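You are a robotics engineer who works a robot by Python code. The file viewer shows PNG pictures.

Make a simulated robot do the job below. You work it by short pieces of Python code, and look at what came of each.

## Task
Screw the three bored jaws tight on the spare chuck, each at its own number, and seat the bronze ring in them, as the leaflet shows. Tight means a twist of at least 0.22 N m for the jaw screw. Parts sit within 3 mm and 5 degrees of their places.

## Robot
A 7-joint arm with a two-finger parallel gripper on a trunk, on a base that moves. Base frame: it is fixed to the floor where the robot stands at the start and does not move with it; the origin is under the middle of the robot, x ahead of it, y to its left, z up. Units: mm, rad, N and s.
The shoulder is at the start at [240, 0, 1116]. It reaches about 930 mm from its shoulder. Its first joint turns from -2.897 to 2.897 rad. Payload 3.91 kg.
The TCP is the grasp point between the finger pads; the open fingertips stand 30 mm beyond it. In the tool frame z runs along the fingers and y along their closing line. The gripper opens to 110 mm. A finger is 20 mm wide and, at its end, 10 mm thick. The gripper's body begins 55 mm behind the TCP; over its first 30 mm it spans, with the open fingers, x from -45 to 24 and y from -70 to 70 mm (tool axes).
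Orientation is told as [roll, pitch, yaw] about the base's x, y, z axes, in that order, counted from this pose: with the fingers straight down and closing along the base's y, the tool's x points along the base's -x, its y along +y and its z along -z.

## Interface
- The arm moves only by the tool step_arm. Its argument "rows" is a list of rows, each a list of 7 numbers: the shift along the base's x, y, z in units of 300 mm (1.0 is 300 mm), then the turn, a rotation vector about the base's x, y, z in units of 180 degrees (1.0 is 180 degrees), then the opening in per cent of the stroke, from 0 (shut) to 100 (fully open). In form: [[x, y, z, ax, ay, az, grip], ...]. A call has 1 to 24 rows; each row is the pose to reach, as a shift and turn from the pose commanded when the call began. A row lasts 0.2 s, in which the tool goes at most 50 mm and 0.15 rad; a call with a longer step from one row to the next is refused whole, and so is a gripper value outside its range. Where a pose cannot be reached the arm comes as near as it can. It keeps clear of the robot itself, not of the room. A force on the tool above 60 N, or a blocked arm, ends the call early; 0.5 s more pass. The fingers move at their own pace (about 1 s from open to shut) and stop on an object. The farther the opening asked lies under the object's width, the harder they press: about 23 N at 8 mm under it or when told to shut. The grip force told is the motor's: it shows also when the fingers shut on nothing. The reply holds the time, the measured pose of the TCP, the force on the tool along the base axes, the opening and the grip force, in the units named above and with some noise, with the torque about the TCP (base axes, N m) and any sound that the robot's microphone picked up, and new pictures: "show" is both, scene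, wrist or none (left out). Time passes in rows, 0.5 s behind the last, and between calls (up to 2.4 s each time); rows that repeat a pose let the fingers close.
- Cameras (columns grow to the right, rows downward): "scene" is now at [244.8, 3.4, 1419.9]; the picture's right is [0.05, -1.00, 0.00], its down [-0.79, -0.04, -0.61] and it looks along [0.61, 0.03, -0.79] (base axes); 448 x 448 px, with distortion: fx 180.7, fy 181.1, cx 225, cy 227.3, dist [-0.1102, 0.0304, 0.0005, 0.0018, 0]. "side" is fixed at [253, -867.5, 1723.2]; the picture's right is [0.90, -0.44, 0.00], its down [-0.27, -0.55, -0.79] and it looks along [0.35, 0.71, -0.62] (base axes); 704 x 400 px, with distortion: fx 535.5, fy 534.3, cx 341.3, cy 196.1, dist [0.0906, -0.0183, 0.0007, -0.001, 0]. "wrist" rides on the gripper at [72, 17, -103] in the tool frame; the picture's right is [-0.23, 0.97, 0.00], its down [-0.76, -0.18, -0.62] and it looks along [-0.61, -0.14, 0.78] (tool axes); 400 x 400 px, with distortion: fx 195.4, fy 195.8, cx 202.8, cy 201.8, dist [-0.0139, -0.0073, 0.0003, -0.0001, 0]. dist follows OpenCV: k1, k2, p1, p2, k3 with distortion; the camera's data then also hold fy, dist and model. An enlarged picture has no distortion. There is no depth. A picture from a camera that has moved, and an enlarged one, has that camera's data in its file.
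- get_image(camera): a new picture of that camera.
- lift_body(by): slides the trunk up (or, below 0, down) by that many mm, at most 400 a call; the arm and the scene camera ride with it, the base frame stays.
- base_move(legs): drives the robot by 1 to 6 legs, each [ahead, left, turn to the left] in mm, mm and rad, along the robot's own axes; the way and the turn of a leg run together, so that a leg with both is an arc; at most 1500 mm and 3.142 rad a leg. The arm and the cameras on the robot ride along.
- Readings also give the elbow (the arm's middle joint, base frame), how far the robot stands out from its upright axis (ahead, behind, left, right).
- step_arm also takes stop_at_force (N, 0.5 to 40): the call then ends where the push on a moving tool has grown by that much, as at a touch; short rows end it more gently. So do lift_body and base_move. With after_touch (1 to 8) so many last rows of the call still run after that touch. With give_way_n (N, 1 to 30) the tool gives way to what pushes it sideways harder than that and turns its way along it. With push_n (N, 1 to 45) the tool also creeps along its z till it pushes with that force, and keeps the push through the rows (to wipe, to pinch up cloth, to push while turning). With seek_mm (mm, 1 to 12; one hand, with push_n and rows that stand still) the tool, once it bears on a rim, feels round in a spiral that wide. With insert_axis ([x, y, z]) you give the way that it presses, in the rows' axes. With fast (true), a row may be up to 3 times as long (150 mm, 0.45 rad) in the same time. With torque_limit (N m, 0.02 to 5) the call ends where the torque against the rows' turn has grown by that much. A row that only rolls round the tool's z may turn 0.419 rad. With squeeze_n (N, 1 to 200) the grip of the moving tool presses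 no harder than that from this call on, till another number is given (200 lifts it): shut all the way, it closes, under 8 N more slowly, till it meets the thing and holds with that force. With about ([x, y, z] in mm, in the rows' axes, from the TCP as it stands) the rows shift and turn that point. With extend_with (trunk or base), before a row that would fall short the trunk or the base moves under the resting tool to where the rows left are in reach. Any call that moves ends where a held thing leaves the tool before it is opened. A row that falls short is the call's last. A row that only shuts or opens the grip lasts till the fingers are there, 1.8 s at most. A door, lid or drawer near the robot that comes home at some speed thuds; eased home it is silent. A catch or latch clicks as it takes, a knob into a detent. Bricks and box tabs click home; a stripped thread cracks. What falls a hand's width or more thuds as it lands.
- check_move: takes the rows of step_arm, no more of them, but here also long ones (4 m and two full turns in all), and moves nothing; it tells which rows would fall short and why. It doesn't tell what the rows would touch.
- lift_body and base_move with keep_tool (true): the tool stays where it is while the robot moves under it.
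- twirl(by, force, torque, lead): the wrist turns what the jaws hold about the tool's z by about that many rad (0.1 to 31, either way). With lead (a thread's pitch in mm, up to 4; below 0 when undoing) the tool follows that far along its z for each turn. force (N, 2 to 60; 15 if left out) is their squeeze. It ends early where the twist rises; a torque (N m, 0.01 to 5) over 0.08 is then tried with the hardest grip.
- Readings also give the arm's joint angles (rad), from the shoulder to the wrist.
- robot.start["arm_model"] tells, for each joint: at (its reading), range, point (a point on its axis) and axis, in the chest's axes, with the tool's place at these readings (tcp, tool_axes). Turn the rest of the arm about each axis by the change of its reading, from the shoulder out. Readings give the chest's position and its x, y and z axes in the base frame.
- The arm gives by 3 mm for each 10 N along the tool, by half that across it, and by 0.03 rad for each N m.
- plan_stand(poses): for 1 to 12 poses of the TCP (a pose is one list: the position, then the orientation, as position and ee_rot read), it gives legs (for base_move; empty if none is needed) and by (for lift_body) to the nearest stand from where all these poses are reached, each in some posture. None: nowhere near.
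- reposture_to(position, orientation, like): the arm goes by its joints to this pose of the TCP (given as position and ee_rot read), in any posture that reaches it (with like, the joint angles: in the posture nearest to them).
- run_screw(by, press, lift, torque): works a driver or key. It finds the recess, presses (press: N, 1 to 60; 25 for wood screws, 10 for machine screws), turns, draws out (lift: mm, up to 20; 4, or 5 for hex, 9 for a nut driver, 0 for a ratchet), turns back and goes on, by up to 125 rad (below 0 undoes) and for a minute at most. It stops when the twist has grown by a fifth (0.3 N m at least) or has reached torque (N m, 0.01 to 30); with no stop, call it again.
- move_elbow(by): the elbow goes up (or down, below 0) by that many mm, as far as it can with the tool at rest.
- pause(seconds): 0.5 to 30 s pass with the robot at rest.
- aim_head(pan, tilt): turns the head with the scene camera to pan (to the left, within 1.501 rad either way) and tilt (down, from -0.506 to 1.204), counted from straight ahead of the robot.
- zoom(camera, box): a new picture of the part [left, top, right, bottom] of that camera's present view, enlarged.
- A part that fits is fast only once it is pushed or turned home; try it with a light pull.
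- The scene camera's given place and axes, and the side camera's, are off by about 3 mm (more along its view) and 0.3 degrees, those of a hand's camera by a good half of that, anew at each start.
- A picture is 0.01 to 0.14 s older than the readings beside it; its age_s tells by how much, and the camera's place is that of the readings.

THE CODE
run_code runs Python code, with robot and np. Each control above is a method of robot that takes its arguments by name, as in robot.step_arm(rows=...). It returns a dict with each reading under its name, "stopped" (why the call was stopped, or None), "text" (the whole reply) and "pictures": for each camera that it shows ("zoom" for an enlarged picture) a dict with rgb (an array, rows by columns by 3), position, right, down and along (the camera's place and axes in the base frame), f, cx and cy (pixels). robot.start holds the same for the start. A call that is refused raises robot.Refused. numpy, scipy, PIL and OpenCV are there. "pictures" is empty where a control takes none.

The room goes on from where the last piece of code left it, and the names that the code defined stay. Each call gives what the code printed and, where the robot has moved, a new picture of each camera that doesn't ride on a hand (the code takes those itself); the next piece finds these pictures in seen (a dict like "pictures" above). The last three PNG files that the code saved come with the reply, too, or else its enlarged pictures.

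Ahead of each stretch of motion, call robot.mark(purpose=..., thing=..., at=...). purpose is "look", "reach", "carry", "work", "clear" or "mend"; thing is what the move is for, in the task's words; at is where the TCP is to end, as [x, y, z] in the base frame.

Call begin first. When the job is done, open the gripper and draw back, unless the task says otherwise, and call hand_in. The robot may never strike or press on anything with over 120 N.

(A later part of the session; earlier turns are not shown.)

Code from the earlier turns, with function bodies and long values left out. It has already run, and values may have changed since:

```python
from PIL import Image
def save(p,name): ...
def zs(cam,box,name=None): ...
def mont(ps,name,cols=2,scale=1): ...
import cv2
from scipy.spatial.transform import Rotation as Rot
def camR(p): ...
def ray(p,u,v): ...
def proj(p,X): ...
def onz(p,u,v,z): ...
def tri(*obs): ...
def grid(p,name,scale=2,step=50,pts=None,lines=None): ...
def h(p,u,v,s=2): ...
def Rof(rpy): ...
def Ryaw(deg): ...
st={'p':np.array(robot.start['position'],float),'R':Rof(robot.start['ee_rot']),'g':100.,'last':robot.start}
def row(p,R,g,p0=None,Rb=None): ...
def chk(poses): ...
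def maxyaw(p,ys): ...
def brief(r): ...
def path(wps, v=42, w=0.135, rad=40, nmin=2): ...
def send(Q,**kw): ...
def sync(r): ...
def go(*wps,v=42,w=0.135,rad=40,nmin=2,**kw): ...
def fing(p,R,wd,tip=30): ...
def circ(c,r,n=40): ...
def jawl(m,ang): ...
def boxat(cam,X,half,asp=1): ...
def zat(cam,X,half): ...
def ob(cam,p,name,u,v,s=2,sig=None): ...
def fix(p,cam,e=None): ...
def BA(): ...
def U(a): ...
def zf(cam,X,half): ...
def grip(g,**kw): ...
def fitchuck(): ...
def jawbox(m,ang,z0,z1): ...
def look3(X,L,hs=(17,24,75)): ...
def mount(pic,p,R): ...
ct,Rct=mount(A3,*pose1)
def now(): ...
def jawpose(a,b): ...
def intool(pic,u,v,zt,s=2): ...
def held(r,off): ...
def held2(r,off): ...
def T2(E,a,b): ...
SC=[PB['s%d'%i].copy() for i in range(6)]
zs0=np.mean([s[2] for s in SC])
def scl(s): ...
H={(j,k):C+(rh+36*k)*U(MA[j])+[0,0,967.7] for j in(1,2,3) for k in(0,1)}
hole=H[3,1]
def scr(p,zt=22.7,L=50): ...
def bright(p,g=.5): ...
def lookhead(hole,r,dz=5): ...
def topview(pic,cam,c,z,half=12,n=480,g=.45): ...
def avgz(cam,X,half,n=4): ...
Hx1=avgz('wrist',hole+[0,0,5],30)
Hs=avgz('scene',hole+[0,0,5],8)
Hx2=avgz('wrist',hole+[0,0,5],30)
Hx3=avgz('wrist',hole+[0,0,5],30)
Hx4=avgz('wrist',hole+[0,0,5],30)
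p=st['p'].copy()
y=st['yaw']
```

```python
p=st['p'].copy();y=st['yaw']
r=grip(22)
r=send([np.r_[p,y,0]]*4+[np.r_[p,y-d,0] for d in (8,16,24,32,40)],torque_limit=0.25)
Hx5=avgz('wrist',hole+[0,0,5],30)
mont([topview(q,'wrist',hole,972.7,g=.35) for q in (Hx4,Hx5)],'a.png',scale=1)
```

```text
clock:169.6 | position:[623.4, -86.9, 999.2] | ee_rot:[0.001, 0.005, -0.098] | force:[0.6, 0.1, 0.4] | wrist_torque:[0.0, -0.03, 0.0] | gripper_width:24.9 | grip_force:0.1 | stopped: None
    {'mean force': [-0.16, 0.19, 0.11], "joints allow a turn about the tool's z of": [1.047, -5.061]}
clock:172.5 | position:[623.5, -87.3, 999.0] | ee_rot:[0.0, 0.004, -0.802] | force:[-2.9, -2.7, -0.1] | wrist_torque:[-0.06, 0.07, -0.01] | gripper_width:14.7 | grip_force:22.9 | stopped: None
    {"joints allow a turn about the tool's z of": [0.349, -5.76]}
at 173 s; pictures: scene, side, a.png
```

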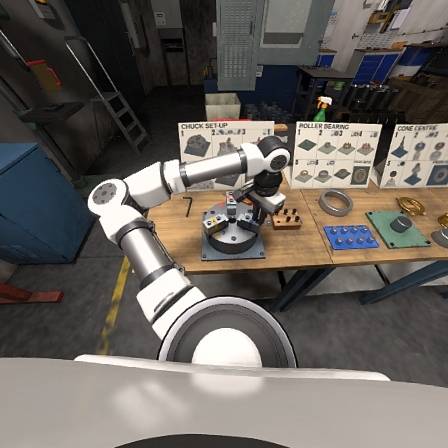

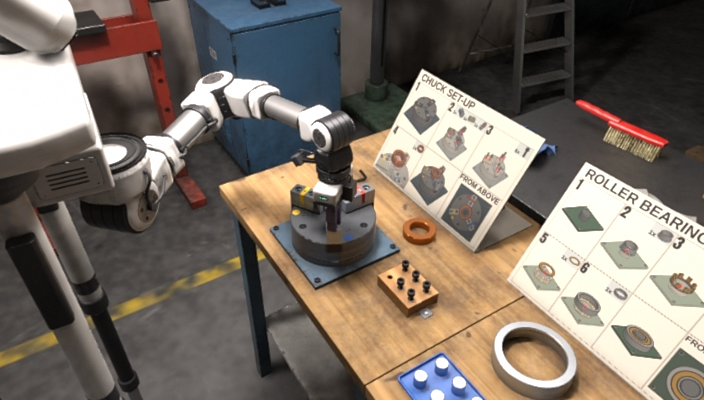

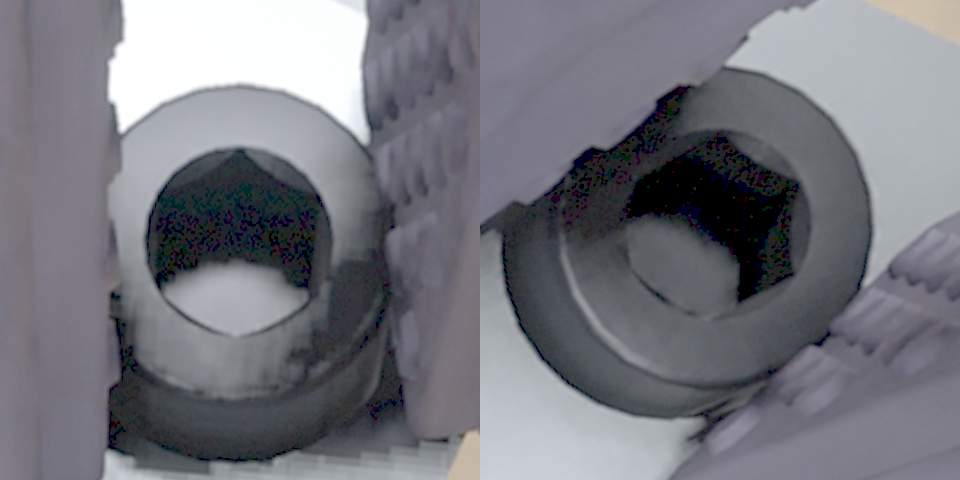

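```python
def findhead(pic,zt,rad=8,rng=5):
    # centre of a dark round head in the tool frame, from its far outline
    R=camR(pic).T@Rct;p=np.array(pic['position'])-R@ct;f=fix(pic,'wrist')
    g=cv2.GaussianBlur(np.sqrt(pic['rgb'].astype(np.float32).mean(2)),(0,0),1)
    ang=np.radians(np.linspace(110,275,50));best=None
    def sc(x,y):
        v=[]
        for rr in(rad-.4,rad+.4):
            uv=proj(f,p+(R@np.c_[x+rr*np.cos(ang),y+rr*np.sin(ang),np.full(50,zt)].T).T).astype(np.float32)
            v.append(cv2.remap(g,uv[:,:1],uv[:,1:],cv2.INTER_LINEAR).ravel())
        return np.clip(v[1]-v[0],-1,2).mean()
    b=max((sc(x,y),x,y) for x in np.arange(-rng,rng,.4) for y in np.arange(-rng,rng,.4))
    b=max((sc(x,y),x,y) for x in b[1]+np.arange(-.4,.41,.1) for y in b[2]+np.arange(-.4,.41,.1))
    L=[[p+R@np.array([b[1]+rad*np.cos(a),b[2]+rad*np.sin(a),zt]) for a in np.linspace(0,6.29,40)]]
    return np.array(b[1:]),b[0],L
BO=np.array([1.0,-1.0,0])
def fetch(i,yaw=95.5):
    s=SC[i];t=s-BO
    robot.mark(purpose='reach',thing='jaw screw',at=[s[0],s[1],zs0+22.5])
    p=st['p'].copy();y=st['yaw']
    r=go((p[0],p[1],1035,y,st['g']),(t[0],t[1],1025,y+(yaw-y)*.85,27),(t[0],t[1],945,yaw,27),(t[0],t[1],zs0+22.5,yaw,27),v=34,w=.142,rad=22)
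    pic=zat('wrist',s,55);o,sc,L=findhead(pic,22.3);print('head in tool',o,sc,now()[0])
    grid(bright(fix(pic,'wrist'),.7),'a.png',1.5,lines=L)
    grid(bright(fix(zat('side',s,17),'side'),.7),'b.png',1.5,lines=scl(s)+fing(s+[0,0,22.3],Ryaw(yaw),r['gripper_width']))
    return o
robot.mark(purpose='clear',thing='jaw screw',at=[hole[0],hole[1],1035])
r=grip(24)
st['p']=np.array([623.1,-86.8,999.0])
o=fetch(0)
```

```text
clock:173.3 | position:[624.2, -87.5, 997.2] | ee_rot:[0.004, 0.0, -0.801] | force:[-0.5, 0.9, -0.6] | wrist_torque:[-0.02, 0.03, 0.01] | gripper_width:26.0 | grip_force:0.1 | stopped: None
    {'mean force': [-1.0, -1.8, -0.2], "joints allow a turn about the tool's z of": [0.349, -5.76]}
clock:177.9 | position:[746.7, -186.2, 916.0] | ee_rot:[0.01, 0.002, 1.663] | force:[0.4, 0.8, 0.2] | wrist_torque:[-0.04, 0.03, 0.02] | gripper_width:30.1 | grip_force:0.1 | stopped: None
    {"joints allow a turn about the tool's z of": [2.618, -3.491]}
head in tool [ 0.8 -0.9] 2.0 [ 747.15 -186.97  914.37]
at 178 s; pictures: scene, side, a.png, b.png
```

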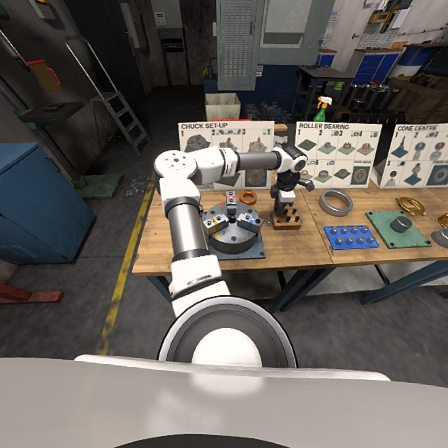

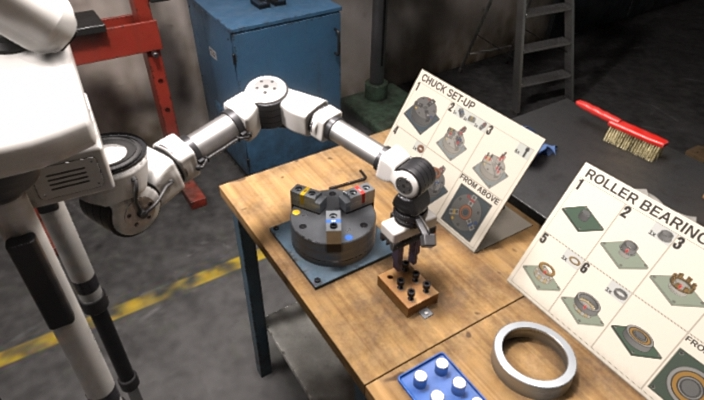

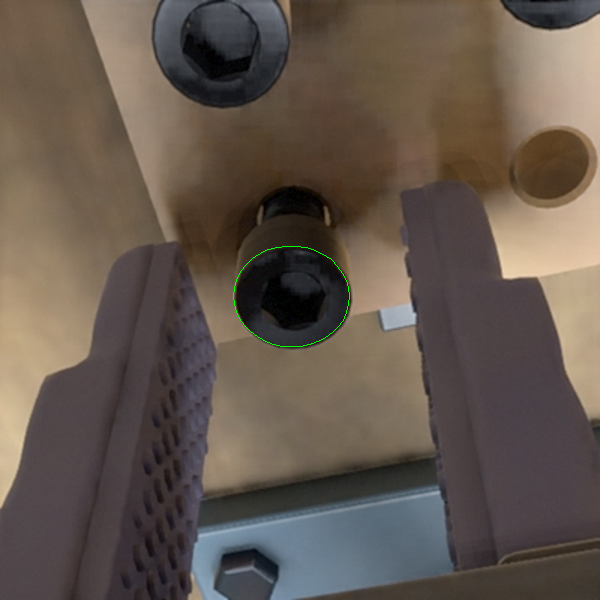

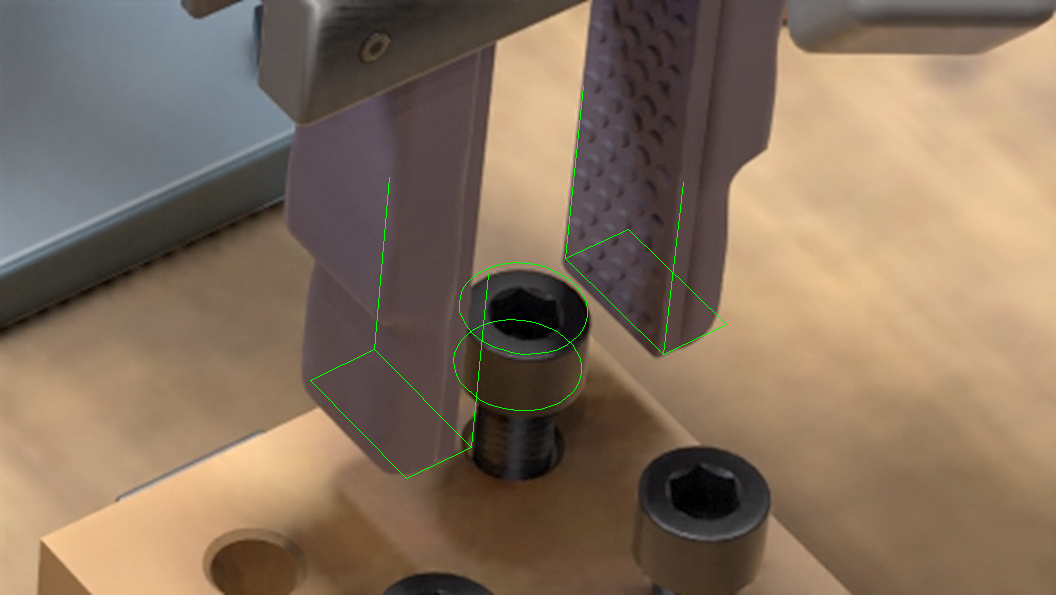

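```python
st['T']=np.eye(3)
def untilt(r):
    e=r['ee_rot'];st['T']=Rot.from_euler('xyz',[e[0],e[1],0]).as_matrix().T
def send(Q,**kw):
    Q=np.array(Q,float);T=st['T']
    rows=[list((q[:3]-st['p'])/300)+list(Rot.from_matrix(Rot.from_euler('z',q[3]-st['yaw'],degrees=True).as_matrix()@T).as_rotvec()/np.pi)+[float(np.clip(q[4],0,100))] for q in Q]
    r=robot.step_arm(rows=rows,**kw);st['last']=r;st['T']=np.eye(3)
    q=Q[-1];st['g']=q[4]
    if r['stopped'] is None and not any(k in kw for k in('push_n','give_way_n','seek_mm')):
        st['p']=q[:3].copy();st['yaw']=q[3]
    else:
        st['stopQ']=Q
        y=np.degrees(r['ee_rot'][2])
        import re
        m=re.search(r'row (\d+)',r['stopped'] or '');ref=Q[int(m.group(1))-1][3] if m else q[3]
        st['yaw']=y+360*np.round((ref-y)/360);st['p']=np.array(r['position'],float)
    brief(r);return r
def take(o,key,yaw2=185.5):
    d=Ryaw(st['yaw'])@np.array([o[0],o[1]-.3,0])
    q=np.r_[st['p']+d,st['yaw']]
    r=send([np.r_[q,22],np.r_[q,0],np.r_[q,0],np.r_[q,0]])
    assert 12<r['gripper_width']<17
    hole=H[key]
    robot.mark(purpose='carry',thing='jaw screw',at=[hole[0],hole[1],1002])
    st['p']=st['p']+BO*0
    p=st['p'].copy();y=st['yaw']
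    t=hole-HO
    r=go((p[0],p[1],960,y,0),(p[0],p[1],1072,y+(yaw2-y)*.3,0),(t[0],t[1],1072,y+(yaw2-y)*.9,0),(t[0],t[1],1051,yaw2,0),v=34,w=.142,rad=40)
    return hover(hole)
def hover(hole):
    E=[zat('scene',hole+[0,0,20],12),zat('side',hole+[0,0,20],17),zat('wrist',hole+[0,0,20],50)]
    L=[circ(hole,9)]+[circ(hole+[0,0,z],5) for z in(14,30)]
    for p_,c_,n_ in zip(E,('scene','side','wrist'),'abc'): grid(bright(fix(p_,c_),.7),n_+'.png',1.5,lines=L)
    return E
HO=np.array([0.,0,0])
st['T']=Rot.from_euler('xyz',[0.006,0.002,0]).as_matrix().T
E=take(o,(3,0))
```

```text
clock:179.2 | position:[748.0, -186.0, 914.0] | ee_rot:[-0.001, 0.01, 1.66] | force:[-0.3, 0.1, -0.8] | wrist_torque:[0.0, 0.0, 0.01] | gripper_width:15.6 | grip_force:23.2 | stopped: None
    {'mean force': [0.28, -0.28, 0.21], "joints allow a turn about the tool's z of": [2.618, -3.491]}
clock:182.5 | position:[637.6, -54.5, 1049.3] | ee_rot:[0.005, 0.012, -3.053] | force:[0.5, -0.6, -0.5] | wrist_torque:[0.01, 0.01, -0.03] | gripper_width:15.6 | grip_force:22.8 | stopped: None
    {"joints allow a turn about the tool's z of": [4.363, -1.745]}
at 182 s; pictures: scene, side, a.png, b.png, c.png
```

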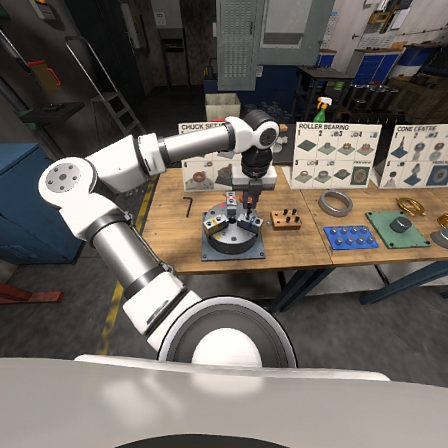

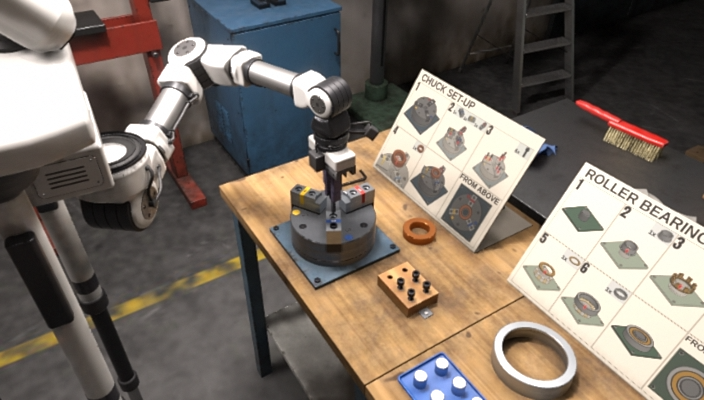

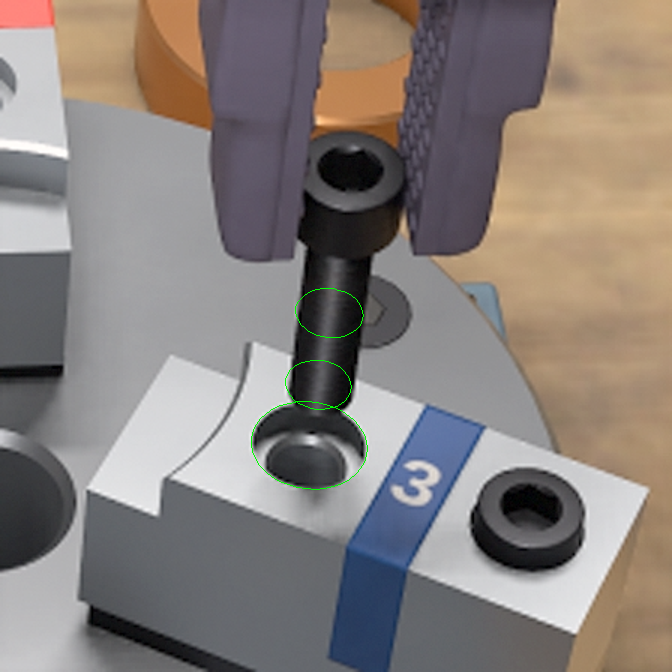

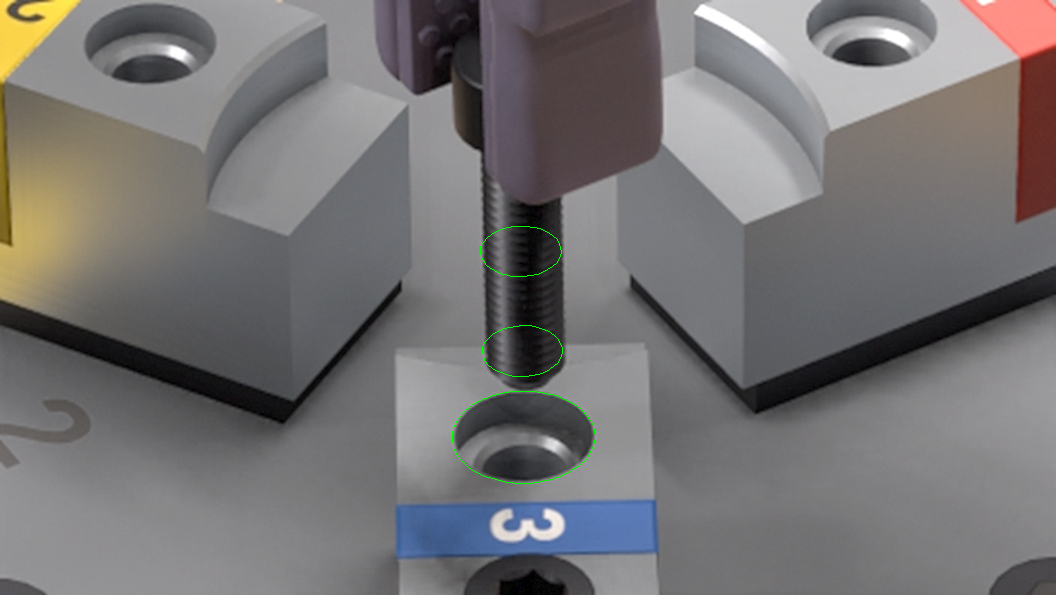

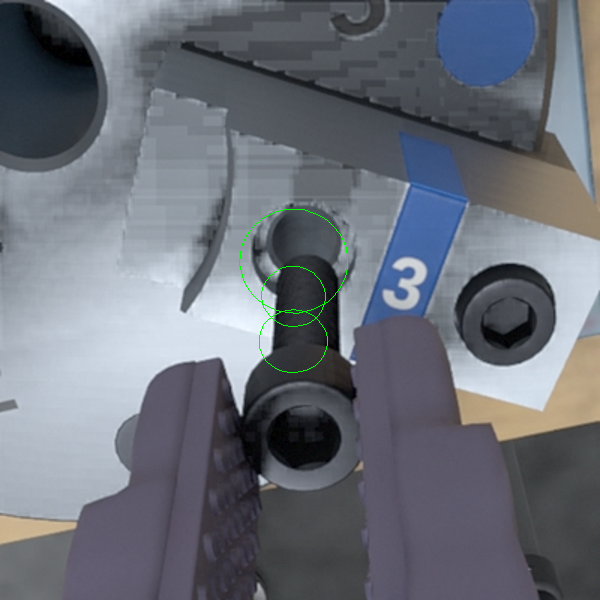

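```python
def untilt(r,k=1.):
    e=r['ee_rot'];Rz=Rot.from_euler('z',e[2]).as_matrix()
    st['T']=Rz@Rot.from_euler('xyz',[k*e[0],k*e[1],0]).as_matrix().T@Rz.T
def feed(dx=0,dy=0):
    p=st['p']+[dx,dy,0];y=st['yaw']
    r=send([(p[0],p[1],z,y,0) for z in (1046,1041,1036,1031,1026,1021,1016,1011,1007,1004,1001,999,997)],stop_at_force=5)
    st['p'][:2]=p[:2];st['yaw']=y
    return r
r=feed(-0.1,0.2)
print(now())
```

```text
clock:185.6 | position:[639.3, -54.3, 1002.8] | ee_rot:[0.003, 0.012, -3.055] | force:[0.3, -0.1, 1.8] | wrist_torque:[0.03, 0.03, -0.01] | gripper_width:15.5 | grip_force:22.9 | stopped: stopped in row 13: the force on the tool changed by as much as was asked; the commanded pose now lies on the row's line, as far along as the tool got
    {"joints allow a turn about the tool's z of": [4.189, -1.745], 'stopped in row 13': "the force on the tool changed by as much as was asked; the commanded pose now lies on the row's line, as far along as the tool got"}
(array([ 639.02,  -54.95, 1002.21]), array([ 0.  ,  0.01, -3.06]))
at 186 s; pictures: scene, side
```

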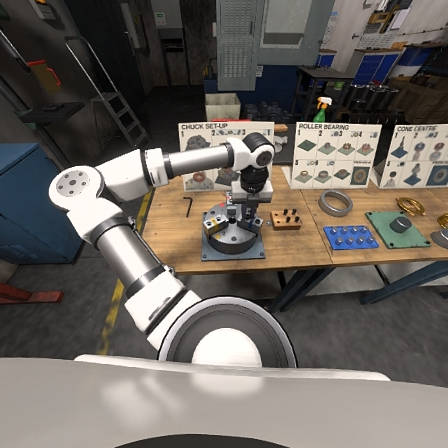

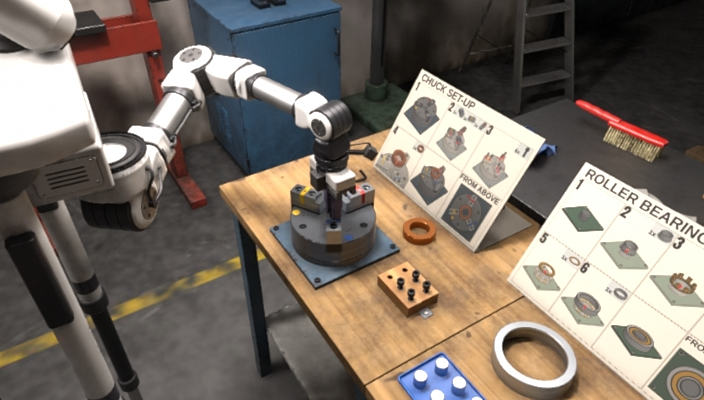

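```python
def send(Q,t_from=0,**kw):
    import re
    Q=np.array(Q,float);T=st['T']
    rows=[list((q[:3]-st['p'])/300)+list(Rot.from_matrix(Rot.from_euler('z',q[3]-st['yaw'],degrees=True).as_matrix()@(T if i>=t_from else np.eye(3))).as_rotvec()/np.pi)+[float(np.clip(q[4],0,100))] for i,q in enumerate(Q)]
    r=robot.step_arm(rows=rows,**kw);st['last']=r;st['T']=np.eye(3)
    q=Q[-1];st['g']=q[4]
    if r['stopped'] is None and not any(k in kw for k in('push_n','give_way_n','seek_mm')):
        st['p']=q[:3].copy();st['yaw']=q[3]
    else:
        y=np.degrees(r['ee_rot'][2])
        m=re.search(r'row (\d+)',r['stopped'] or '');ref=Q[int(m.group(1))-1][3] if m else q[3]
        st['yaw']=y+360*np.round((ref-y)/360);st['p']=np.array(r['position'],float)
    short(r);return r
def short(r):
    print(r['clock'],r['position'],r['ee_rot'],'F',r['force'],'T',r['wrist_torque'],'w',r['gripper_width'],'|',(r['stopped'] or '')[:70],{k:v for k,v in r.items() if 'sound' in k or 'hear' in k or 'micro' in k} or '')
def ramp(y0,y1,mx=23.):
    D=abs(y1-y0);n=int(np.ceil(D/mx+1.1));wt=np.ones(n)
    if n>=3: wt[0]=.35;wt[-1]=.55
    return y0+(y1-y0)*np.cumsum(wt)/wt.sum()
def lims(r):
    q7=r['joint angles'][6];y=st['yaw']
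    return y-np.degrees(2.80-q7),y+np.degrees(2.80+q7)
def stroke(dz=0,lim=None,to=None):
    lo,hi=lims(st['last']);lo=lo if to is None else max(lo,to)
    p=st['p']-[0,0,dz];y=st['yaw']
    ys=ramp(y,lo)
    if dz and abs(ys[0]-y)>8: ys[0]=y-8
    kw={} if lim is None else {'torque_limit':lim}
    r=send([np.r_[p,a,0] for a in ys],**kw);st['turned']+=y-st['yaw']
    return r
def regrip(z,dxy=(0,0),to=None):
    lo,hi=lims(st['last']);hi=hi if to is None else min(hi,to)
    p=st['p'].copy();y=st['yaw'];p2=np.array([p[0]+dxy[0],p[1]+dxy[1],z])
    ys=ramp(y,hi);ys[0]=y+min(ys[0]-y,7)
    return send([np.r_[p,y,22]]+[np.r_[p2,a,22] for a in ys]+[np.r_[p2,hi,0]],t_from=1)
hole=H[3,0]
robot.mark(purpose='work',thing='jaw screw',at=[hole[0],hole[1],999.5])
st['p'][2]=1002.4;st['turned']=0
r=stroke(dz=1.0)
untilt(r)
r=regrip(1000.2)
r=stroke()
print(st['turned'],r['joint angles'])
def headz(hole,zs_=(5,9)):
    E=[zat('scene',hole+[0,0,8],10),zat('side',hole+[0,0,8],12)]
    L=[circ(hole+[0,0,dz],8) for dz in zs_]
    ims=[np.array(grid(bright(fix(p_,c_)),None,1.3,lines=L)) for p_,c_ in zip(E,('scene','side'))]
    w=zat('wrist',hole+[0,0,8],50);ims.append(np.array(grid(bright(w),None,1.3)))
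    Hh=max(i.shape[0] for i in ims);Image.fromarray(np.hstack([np.pad(i,((0,Hh-i.shape[0]),(0,0),(0,0))) for i in ims])).save('a.png')
headz(hole,(9.7,))
```

```text
188.7 [638.0, -53.4, 999.7] [0.001, 0.012, -0.84] F [-2.5, 3.9, 0.7] T [0.08, 0.15, 0.0] w 15.5 |  
193.8 [639.1, -55.6, 999.3] [-0.001, -0.001, -1.558] F [-0.8, 0.4, 0.0] T [-0.01, 0.08, -0.01] w 14.8 |  
197.2 [639.5, -56.6, 998.3] [0.002, -0.012, -0.803] F [2.6, -1.1, -0.3] T [-0.03, -0.06, 0.07] w 14.8 |  
549.9248917665641 [-0.932, 1.641, 1.354, 2.129, 1.401, 1.709, 2.726]
at 197 s; pictures: scene, side
```

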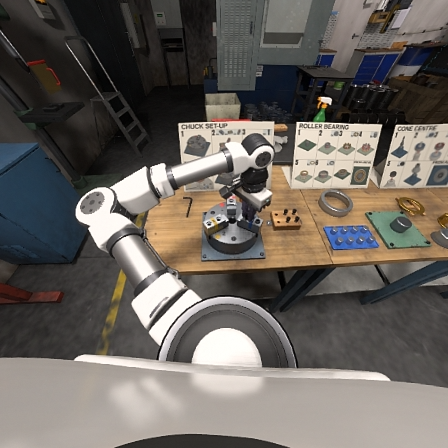

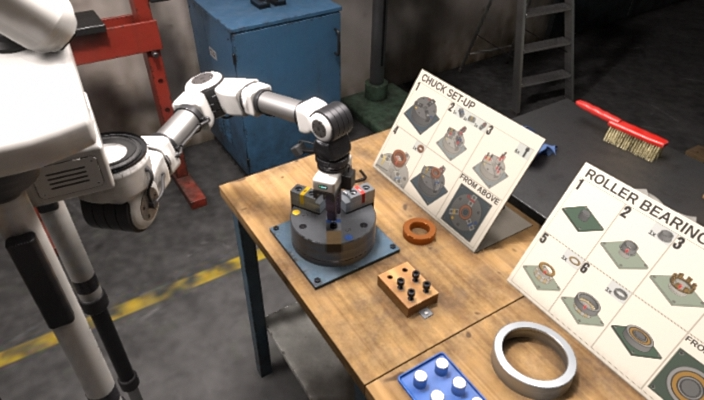

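View /workdir/runs/start0/a.png

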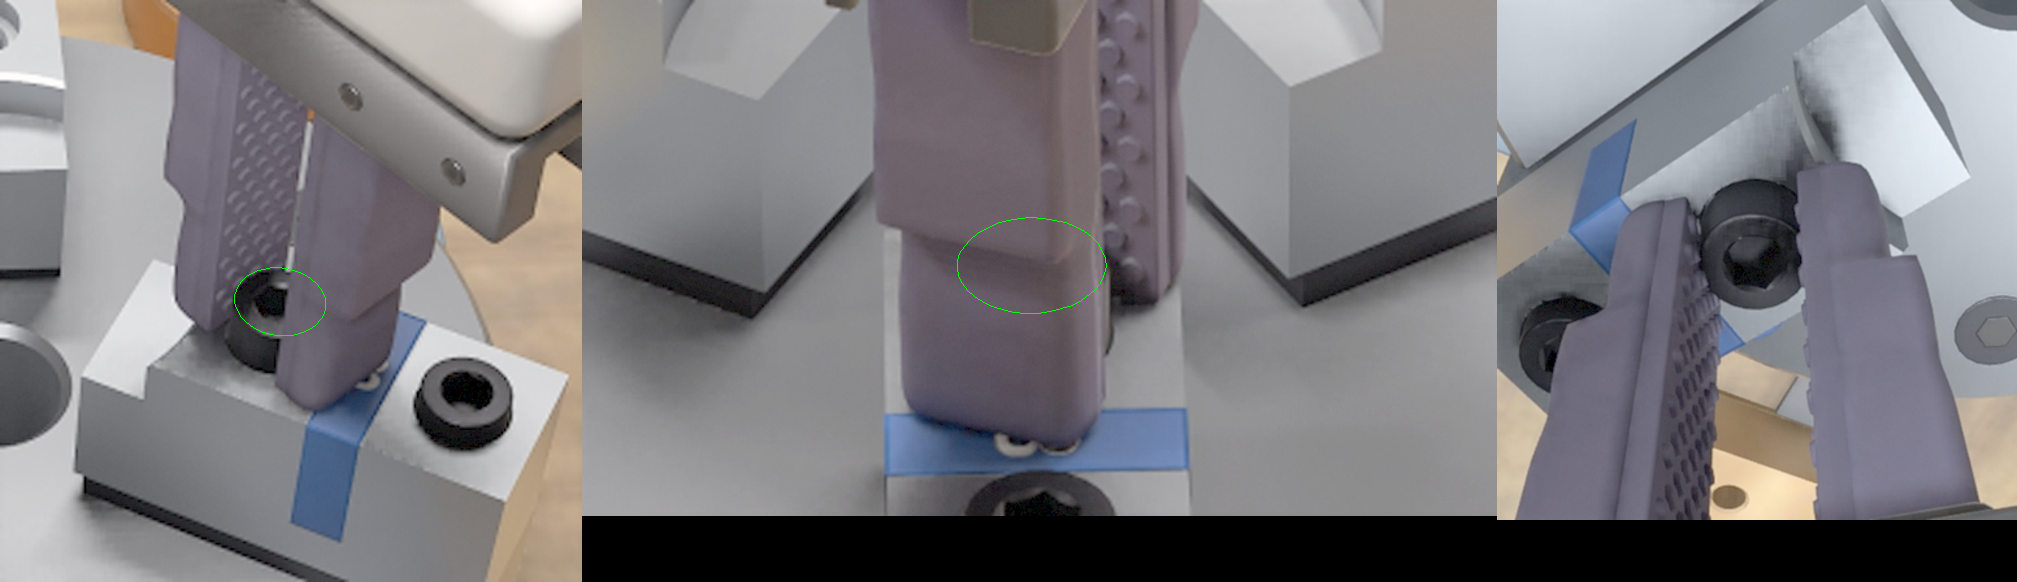

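```python
def headz(hole,zs_=(5,9)):
    E=[zat('scene',hole+[0,0,8],10),zat('side',hole+[0,0,8],12)]
    L=[circ(hole+[0,0,dz],8) for dz in zs_]
    ims=[np.array(grid(bright(fix(p_,c_)),None,1.1,lines=L)) for p_,c_ in zip(E,('scene','side'))]
    ims[1]=ims[1][:,130:-130]
    w=zat('wrist',hole+[0,0,8],50);ims.append(np.array(grid(bright(w),None,1.1)))
    Hh=max(i.shape[0] for i in ims);Image.fromarray(np.hstack([np.pad(i,((0,Hh-i.shape[0]),(0,0),(0,0))) for i in ims])).save('a.png')
def rundown(z=1000.0,maxturn=2050):
    while st['turned']<maxturn:
        r=regrip(z)
        if r['stopped'] or not 12<r['gripper_width']<17: print('odd');return r
        late=st['turned']>1250
        r=stroke(lim=0.15 if late else None)
        print('  turned',round(st['turned']))
        if r['stopped']: return r
    return r
r=rundown()
headz(hole,(5,))
```

```text
202.0 [639.0, -55.4, 998.5] [0.003, -0.001, -1.559] F [-1.7, 0.1, 0.6] T [-0.01, 0.02, 0.02] w 14.8 |  
205.9 [638.5, -55.2, 998.4] [0.002, -0.004, -0.812] F [-1.2, 0.5, -2.9] T [0.0, -0.03, -0.01] w 14.8 |  
  turned 867
211.2 [638.3, -55.7, 999.8] [0.004, -0.002, -1.554] F [0.3, -0.2, 3.9] T [0.0, 0.01, -0.01] w 15.6 |  
214.6 [639.4, -55.4, 999.5] [0.002, -0.003, -0.815] F [0.2, -1.4, 0.0] T [-0.04, 0.03, 0.01] w 15.6 |  
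  turned 1184
219.2 [638.8, -55.8, 1000.1] [0.001, 0.0, -1.557] F [0.3, 0.6, 0.4] T [0.0, -0.02, 0.03] w 15.1 |  
222.6 [638.1, -54.7, 998.5] [0.002, -0.001, -0.8] F [-0.9, 3.1, 0.1] T [0.0, 0.04, -0.02] w 13.8 |  
  turned 1501
227.3 [637.9, -54.9, 999.6] [0.003, -0.006, -1.565] F [-1.8, 0.0, 0.1] T [0.02, 0.07, -0.01] w 15.0 |  
229.4 [639.2, -55.3, 998.7] [0.005, -0.001, 2.378] F [-1.4, -0.2, -0.7] T [0.0, -0.04, 0.06] w 13.9 | stopped in row 8: the torque grew by the amount asked; the commanded p 
  turned 1635
at 229 s; pictures: scene, side, a.png
```

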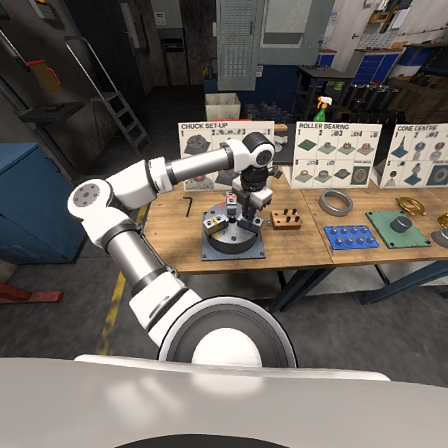

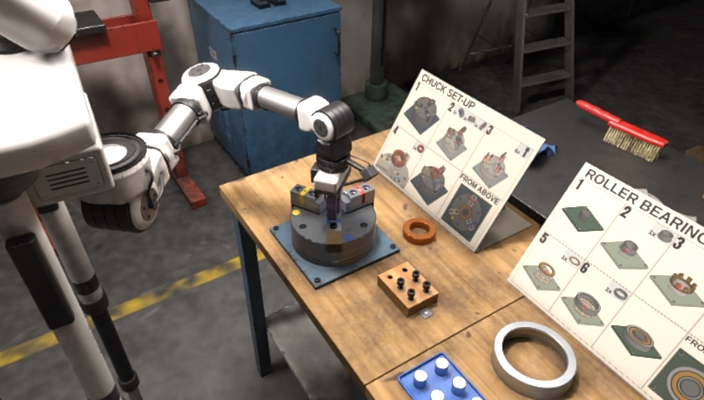

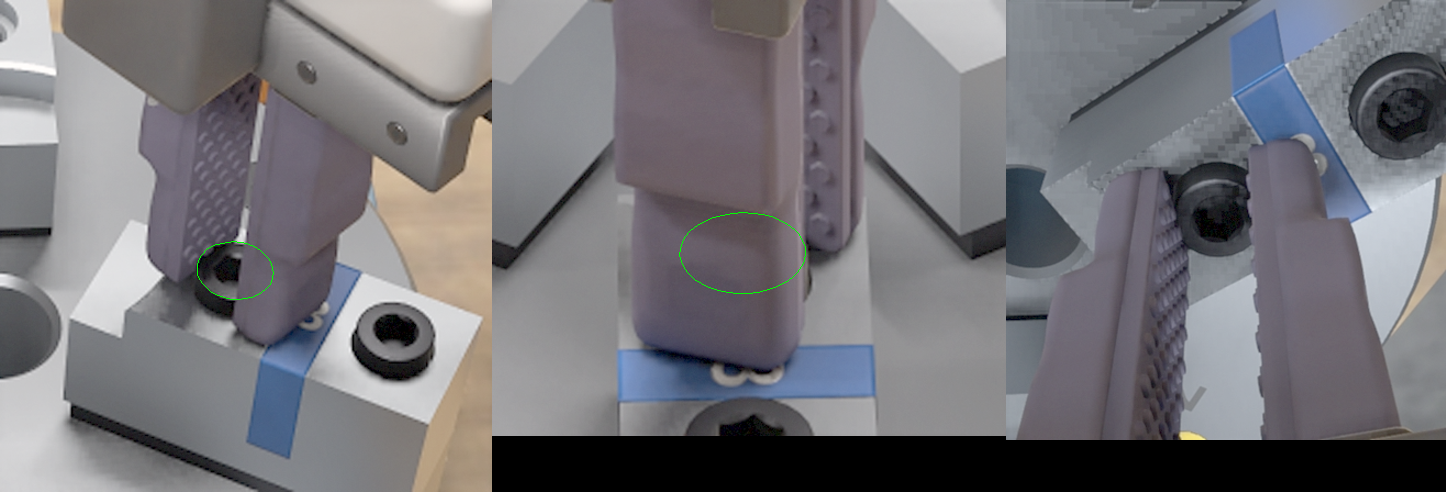

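```python
def leave(hole):
    robot.mark(purpose='clear',thing='jaw screw',at=[hole[0],hole[1],1035])
    r=grip(23);untilt(r,.6)
    st['p']=np.array([(st['p'][0]+hole[0])/2,(st['p'][1]+hole[1])/2,(st['p'][2]+r['position'][2])/2])
leave(hole)
BO=np.array([0.5,-0.5,0])
o=fetch(4)
```

```text
230.1 [639.2, -55.3, 998.7] [0.005, -0.001, 2.38] F [0.1, -0.2, -0.5] T [-0.03, -0.03, -0.04] w 25.2 |  
232.8 [711.6, -223.3, 914.6] [0.001, -0.008, 1.666] F [0.0, 0.6, 1.0] T [0.02, 0.01, 0.01] w 29.8 |  
head in tool [2.7 0.7] 2.0 [ 712.06 -225.31  915.36]
at 233 s; pictures: scene, side, a.png, b.png
```

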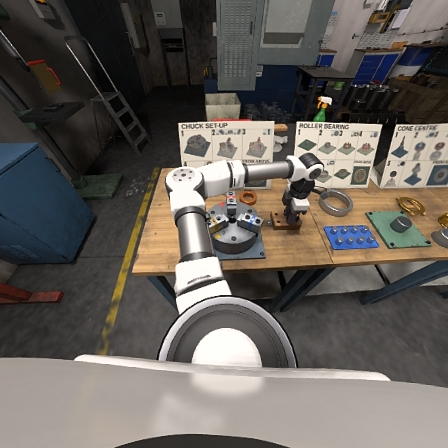

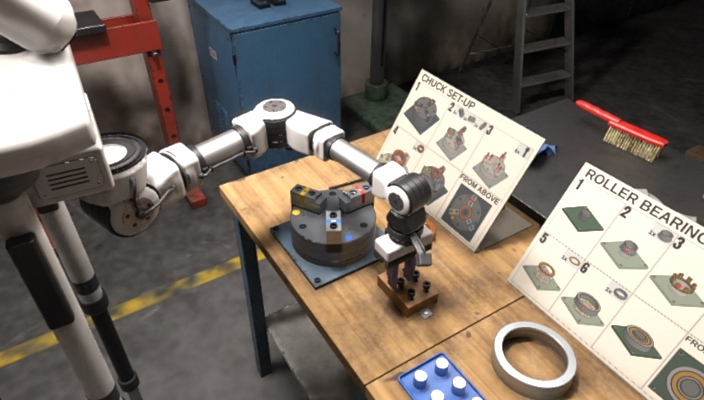

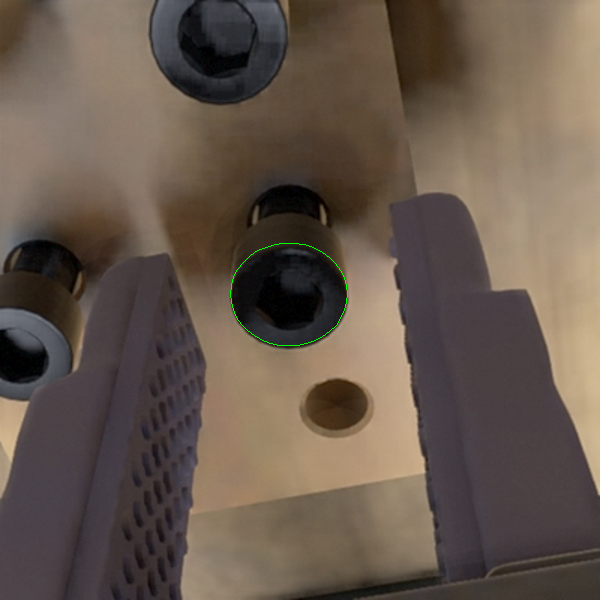

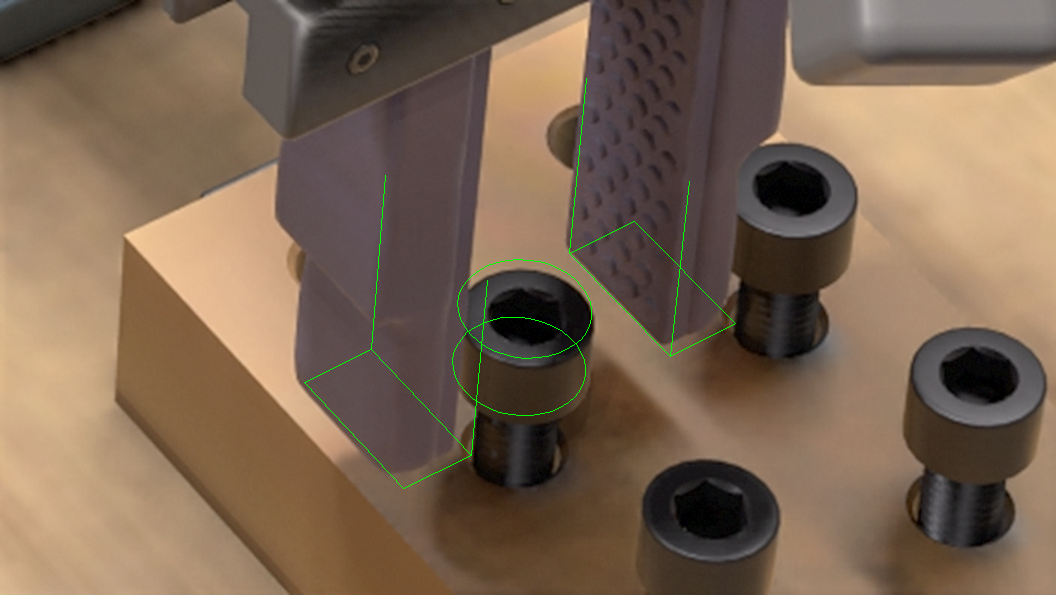

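```python
def short(r):
    print(r['clock'],r['position'],r['ee_rot'],'F',r['force'],'T',r['wrist_torque'],'w',r['gripper_width'],'elb',r['elbow'][2],'|',(r['stopped'] or '')[:70],{k:v for k,v in r.items() if 'sound' in k or 'hear' in k or 'micro' in k} or '')
print(st['last']['elbow'],st['last']['joint angles'])
untilt(st['last'],.6)
E=take(o*[.85,1],(2,0));hole=H[2,0]
```

```text
[582.7, 113.5, 1124.2] [-0.415, 1.613, 1.585, 1.721, 1.531, 1.557, 0.169]
233.9 [711.3, -226.1, 914.9] [0.002, 0.002, 1.67] F [-0.4, -1.4, -0.4] T [0.01, 0.01, 0.02] w 15.7 elb 1123.8 |  
237.3 [628.8, 39.0, 1049.5] [0.003, -0.001, -3.046] F [-0.1, 0.8, -0.4] T [0.04, -0.02, -0.01] w 15.7 elb 1205.2 |
at 237 s; pictures: scene, side, a.png, b.png, c.png
```

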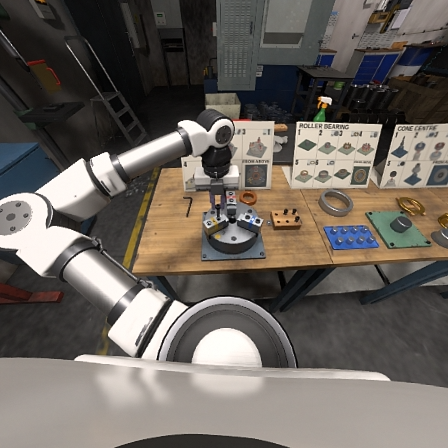

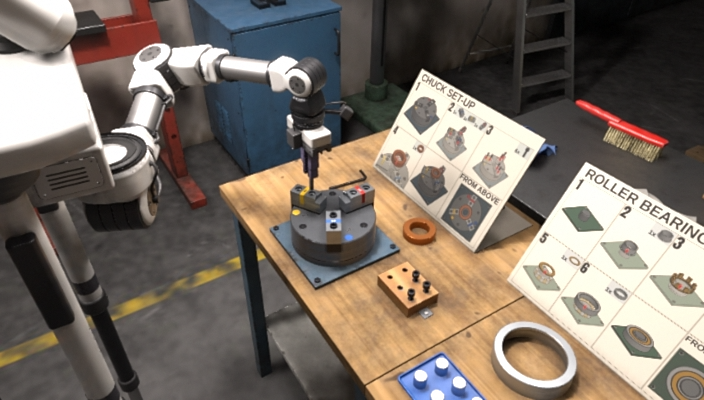

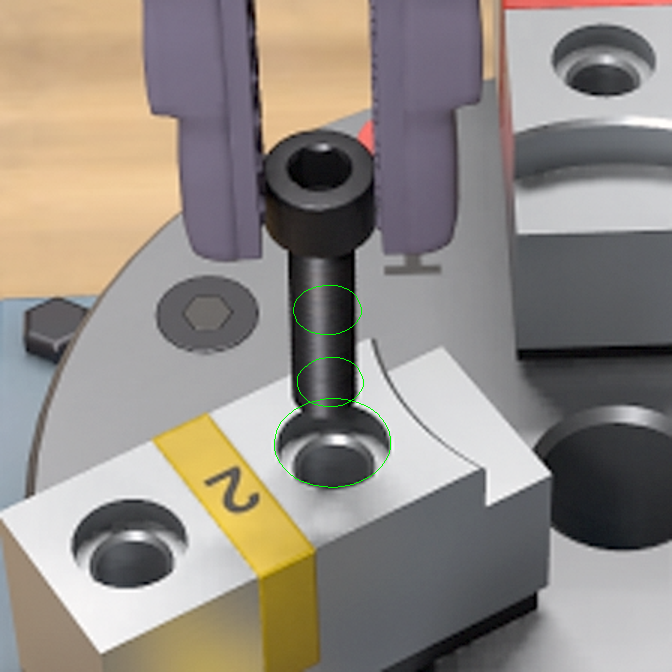

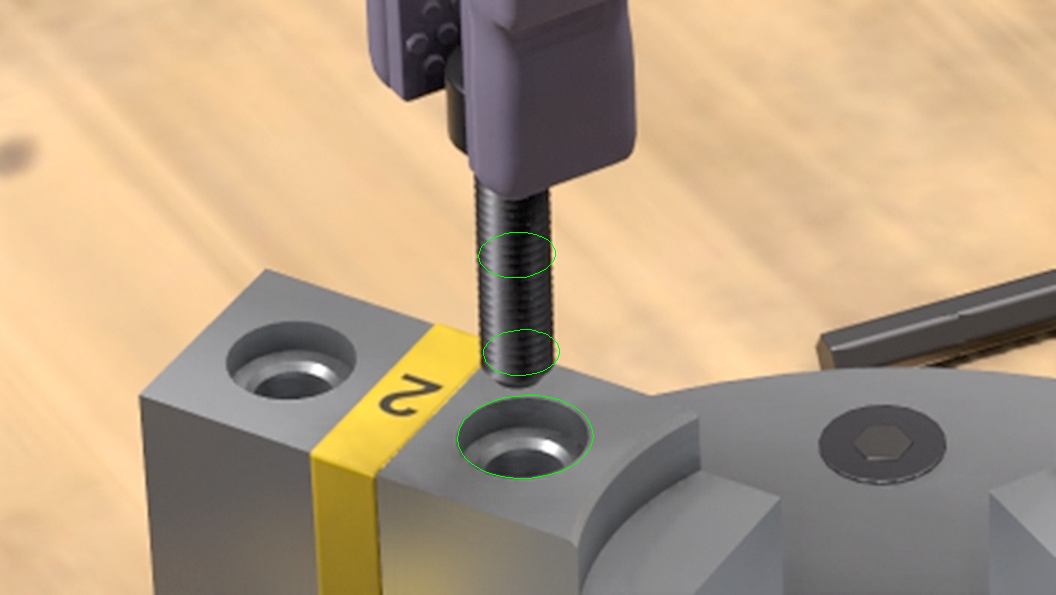

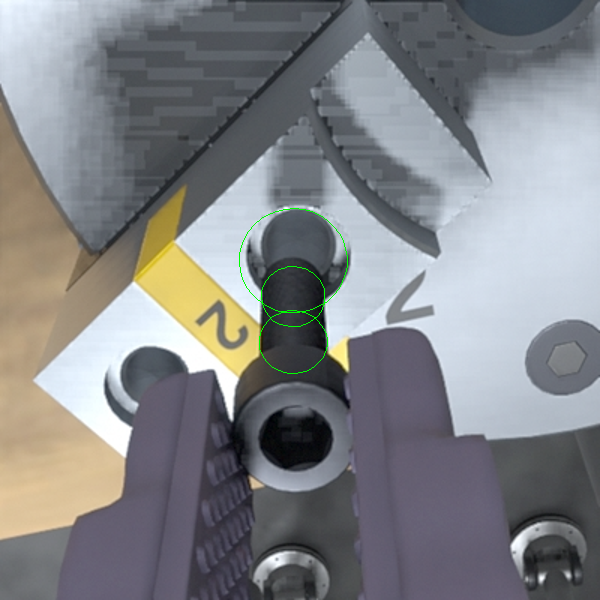

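```python
def drive(hole,dx,dy):
    r=feed(dx,dy)
    zc=(r['position'][2]+now()[0][2])/2;print('contact',zc)
    assert r['stopped'] and 1000<zc<1004.5
    robot.mark(purpose='work',thing='jaw screw',at=[hole[0],hole[1],999.5])
    st['p'][2]=(zc+1002.4)/2;st['turned']=0
    r=stroke(dz=1.0);untilt(r,.5)
    if r['stopped']: return r
    r=rundown(1000.2)
    headz(hole,(5,));return r
r=drive(hole,0.3,-0.8)
```

```text
240.3 [630.3, 40.7, 1002.6] [0.003, 0.0, -3.047] F [-0.1, 0.5, 0.7] T [0.01, -0.05, -0.01] w 14.9 elb 1180.7 | stopped in row 13: the force on the tool changed by as much as was ask 
contact 1003.2477173909192
242.8 [629.8, 40.0, 1001.3] [0.001, 0.002, -0.63] F [-3.2, -0.5, -1.6] T [-0.03, 0.03, 0.02] w 14.9 elb 1137.9 |  
247.4 [630.0, 40.5, 1000.0] [0.003, -0.001, -1.335] F [1.2, 1.4, 0.5] T [0.03, -0.04, 0.01] w 15.1 elb 1234.3 |  
251.3 [629.8, 39.7, 998.4] [0.001, 0.004, -0.591] F [-0.5, -0.6, -2.9] T [0.05, 0.01, -0.01] w 15.1 elb 1134.0 |  
  turned 539
256.6 [630.0, 39.4, 1000.3] [0.001, 0.0, -1.339] F [-0.1, 1.0, 3.1] T [0.02, 0.02, 0.03] w 15.4 elb 1249.1 |  
260.0 [627.2, 40.8, 999.4] [0.003, 0.001, -0.579] F [-3.2, 2.8, -0.2] T [0.05, 0.07, 0.03] w 15.2 elb 1148.0 |  
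  turned 855
265.4 [630.1, 39.4, 999.7] [0.001, -0.001, -1.335] F [-2.1, 0.4, 0.4] T [0.02, 0.08, 0.02] w 15.4 elb 1240.2 |  
269.3 [629.0, 39.0, 999.3] [-0.001, -0.001, -0.587] F [-0.7, -0.2, -0.5] T [0.01, -0.02, -0.03] w 15.3 elb 1135.6 |  
  turned 1172
274.7 [628.5, 39.6, 999.8] [-0.001, -0.004, -1.339] F [0.2, -0.4, 3.5] T [-0.01, 0.04, -0.03] w 13.7 elb 1234.0 |  
278.6 [629.5, 39.8, 999.4] [0.002, 0.0, -0.587] F [-0.7, -0.4, -0.2] T [0.03, -0.01, -0.03] w 13.7 elb 1134.9 |  
  turned 1488
283.9 [629.2, 40.5, 1000.4] [0.002, -0.002, -1.344] F [-0.3, 2.9, 2.4] T [0.07, 0.04, -0.02] w 14.9 elb 1246.3 |  
286.2 [628.9, 39.6, 999.6] [-0.004, -0.001, 2.207] F [-1.0, -0.2, 0.6] T [0.0, -0.01, 0.13] w 13.6 elb 1158.2 | stopped in row 9: the torque grew by the amount asked; the commanded p 
  turned 1645
at 286 s; pictures: scene, side, a.png
```

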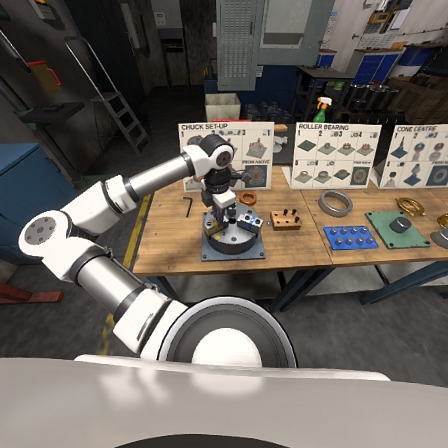

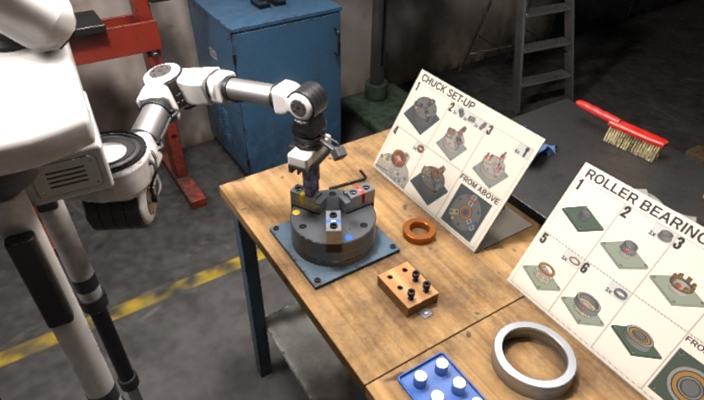

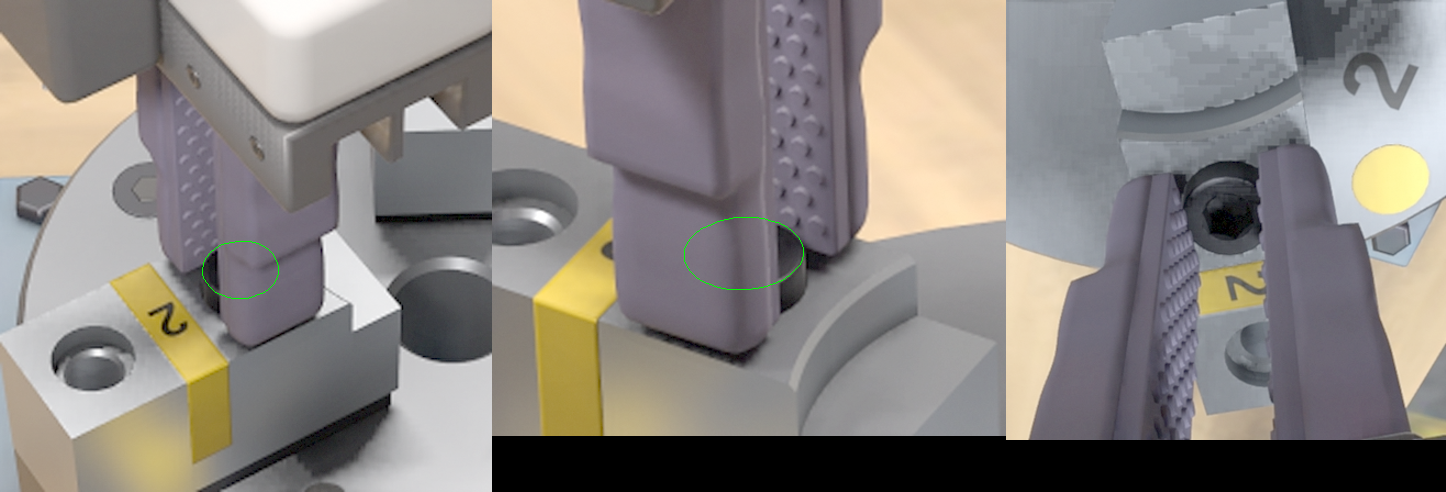

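```python
leave(hole)
o=fetch(1)
assert np.abs(o).max()<4
untilt(st['last'],.6)
E=take(o*[.85,1],(2,1));hole=H[2,1]
```

```text
286.9 [628.9, 39.7, 999.6] [-0.003, 0.001, 2.198] F [0.1, -0.2, 0.0] T [0.02, 0.0, 0.02] w 25.8 elb 1158.2 |  
290.1 [750.1, -221.6, 916.2] [0.0, -0.002, 1.662] F [-0.7, -0.5, -0.3] T [0.0, 0.0, -0.02] w 30.0 elb 1127.1 |  
head in tool [ 2.6 -0.6] 2.0 [ 749.16 -223.22  916.36]
291.4 [752.1, -223.1, 916.0] [0.0, -0.002, 1.662] F [-0.2, -0.1, 0.4] T [0.01, 0.01, -0.02] w 15.4 elb 1126.8 |  
295.1 [608.4, 69.5, 1051.6] [-0.006, -0.004, -3.053] F [-0.5, -0.4, -1.0] T [-0.02, -0.01, -0.01] w 15.4 elb 1207.0 |
at 295 s; pictures: scene, side, a.png, b.png, c.png
```

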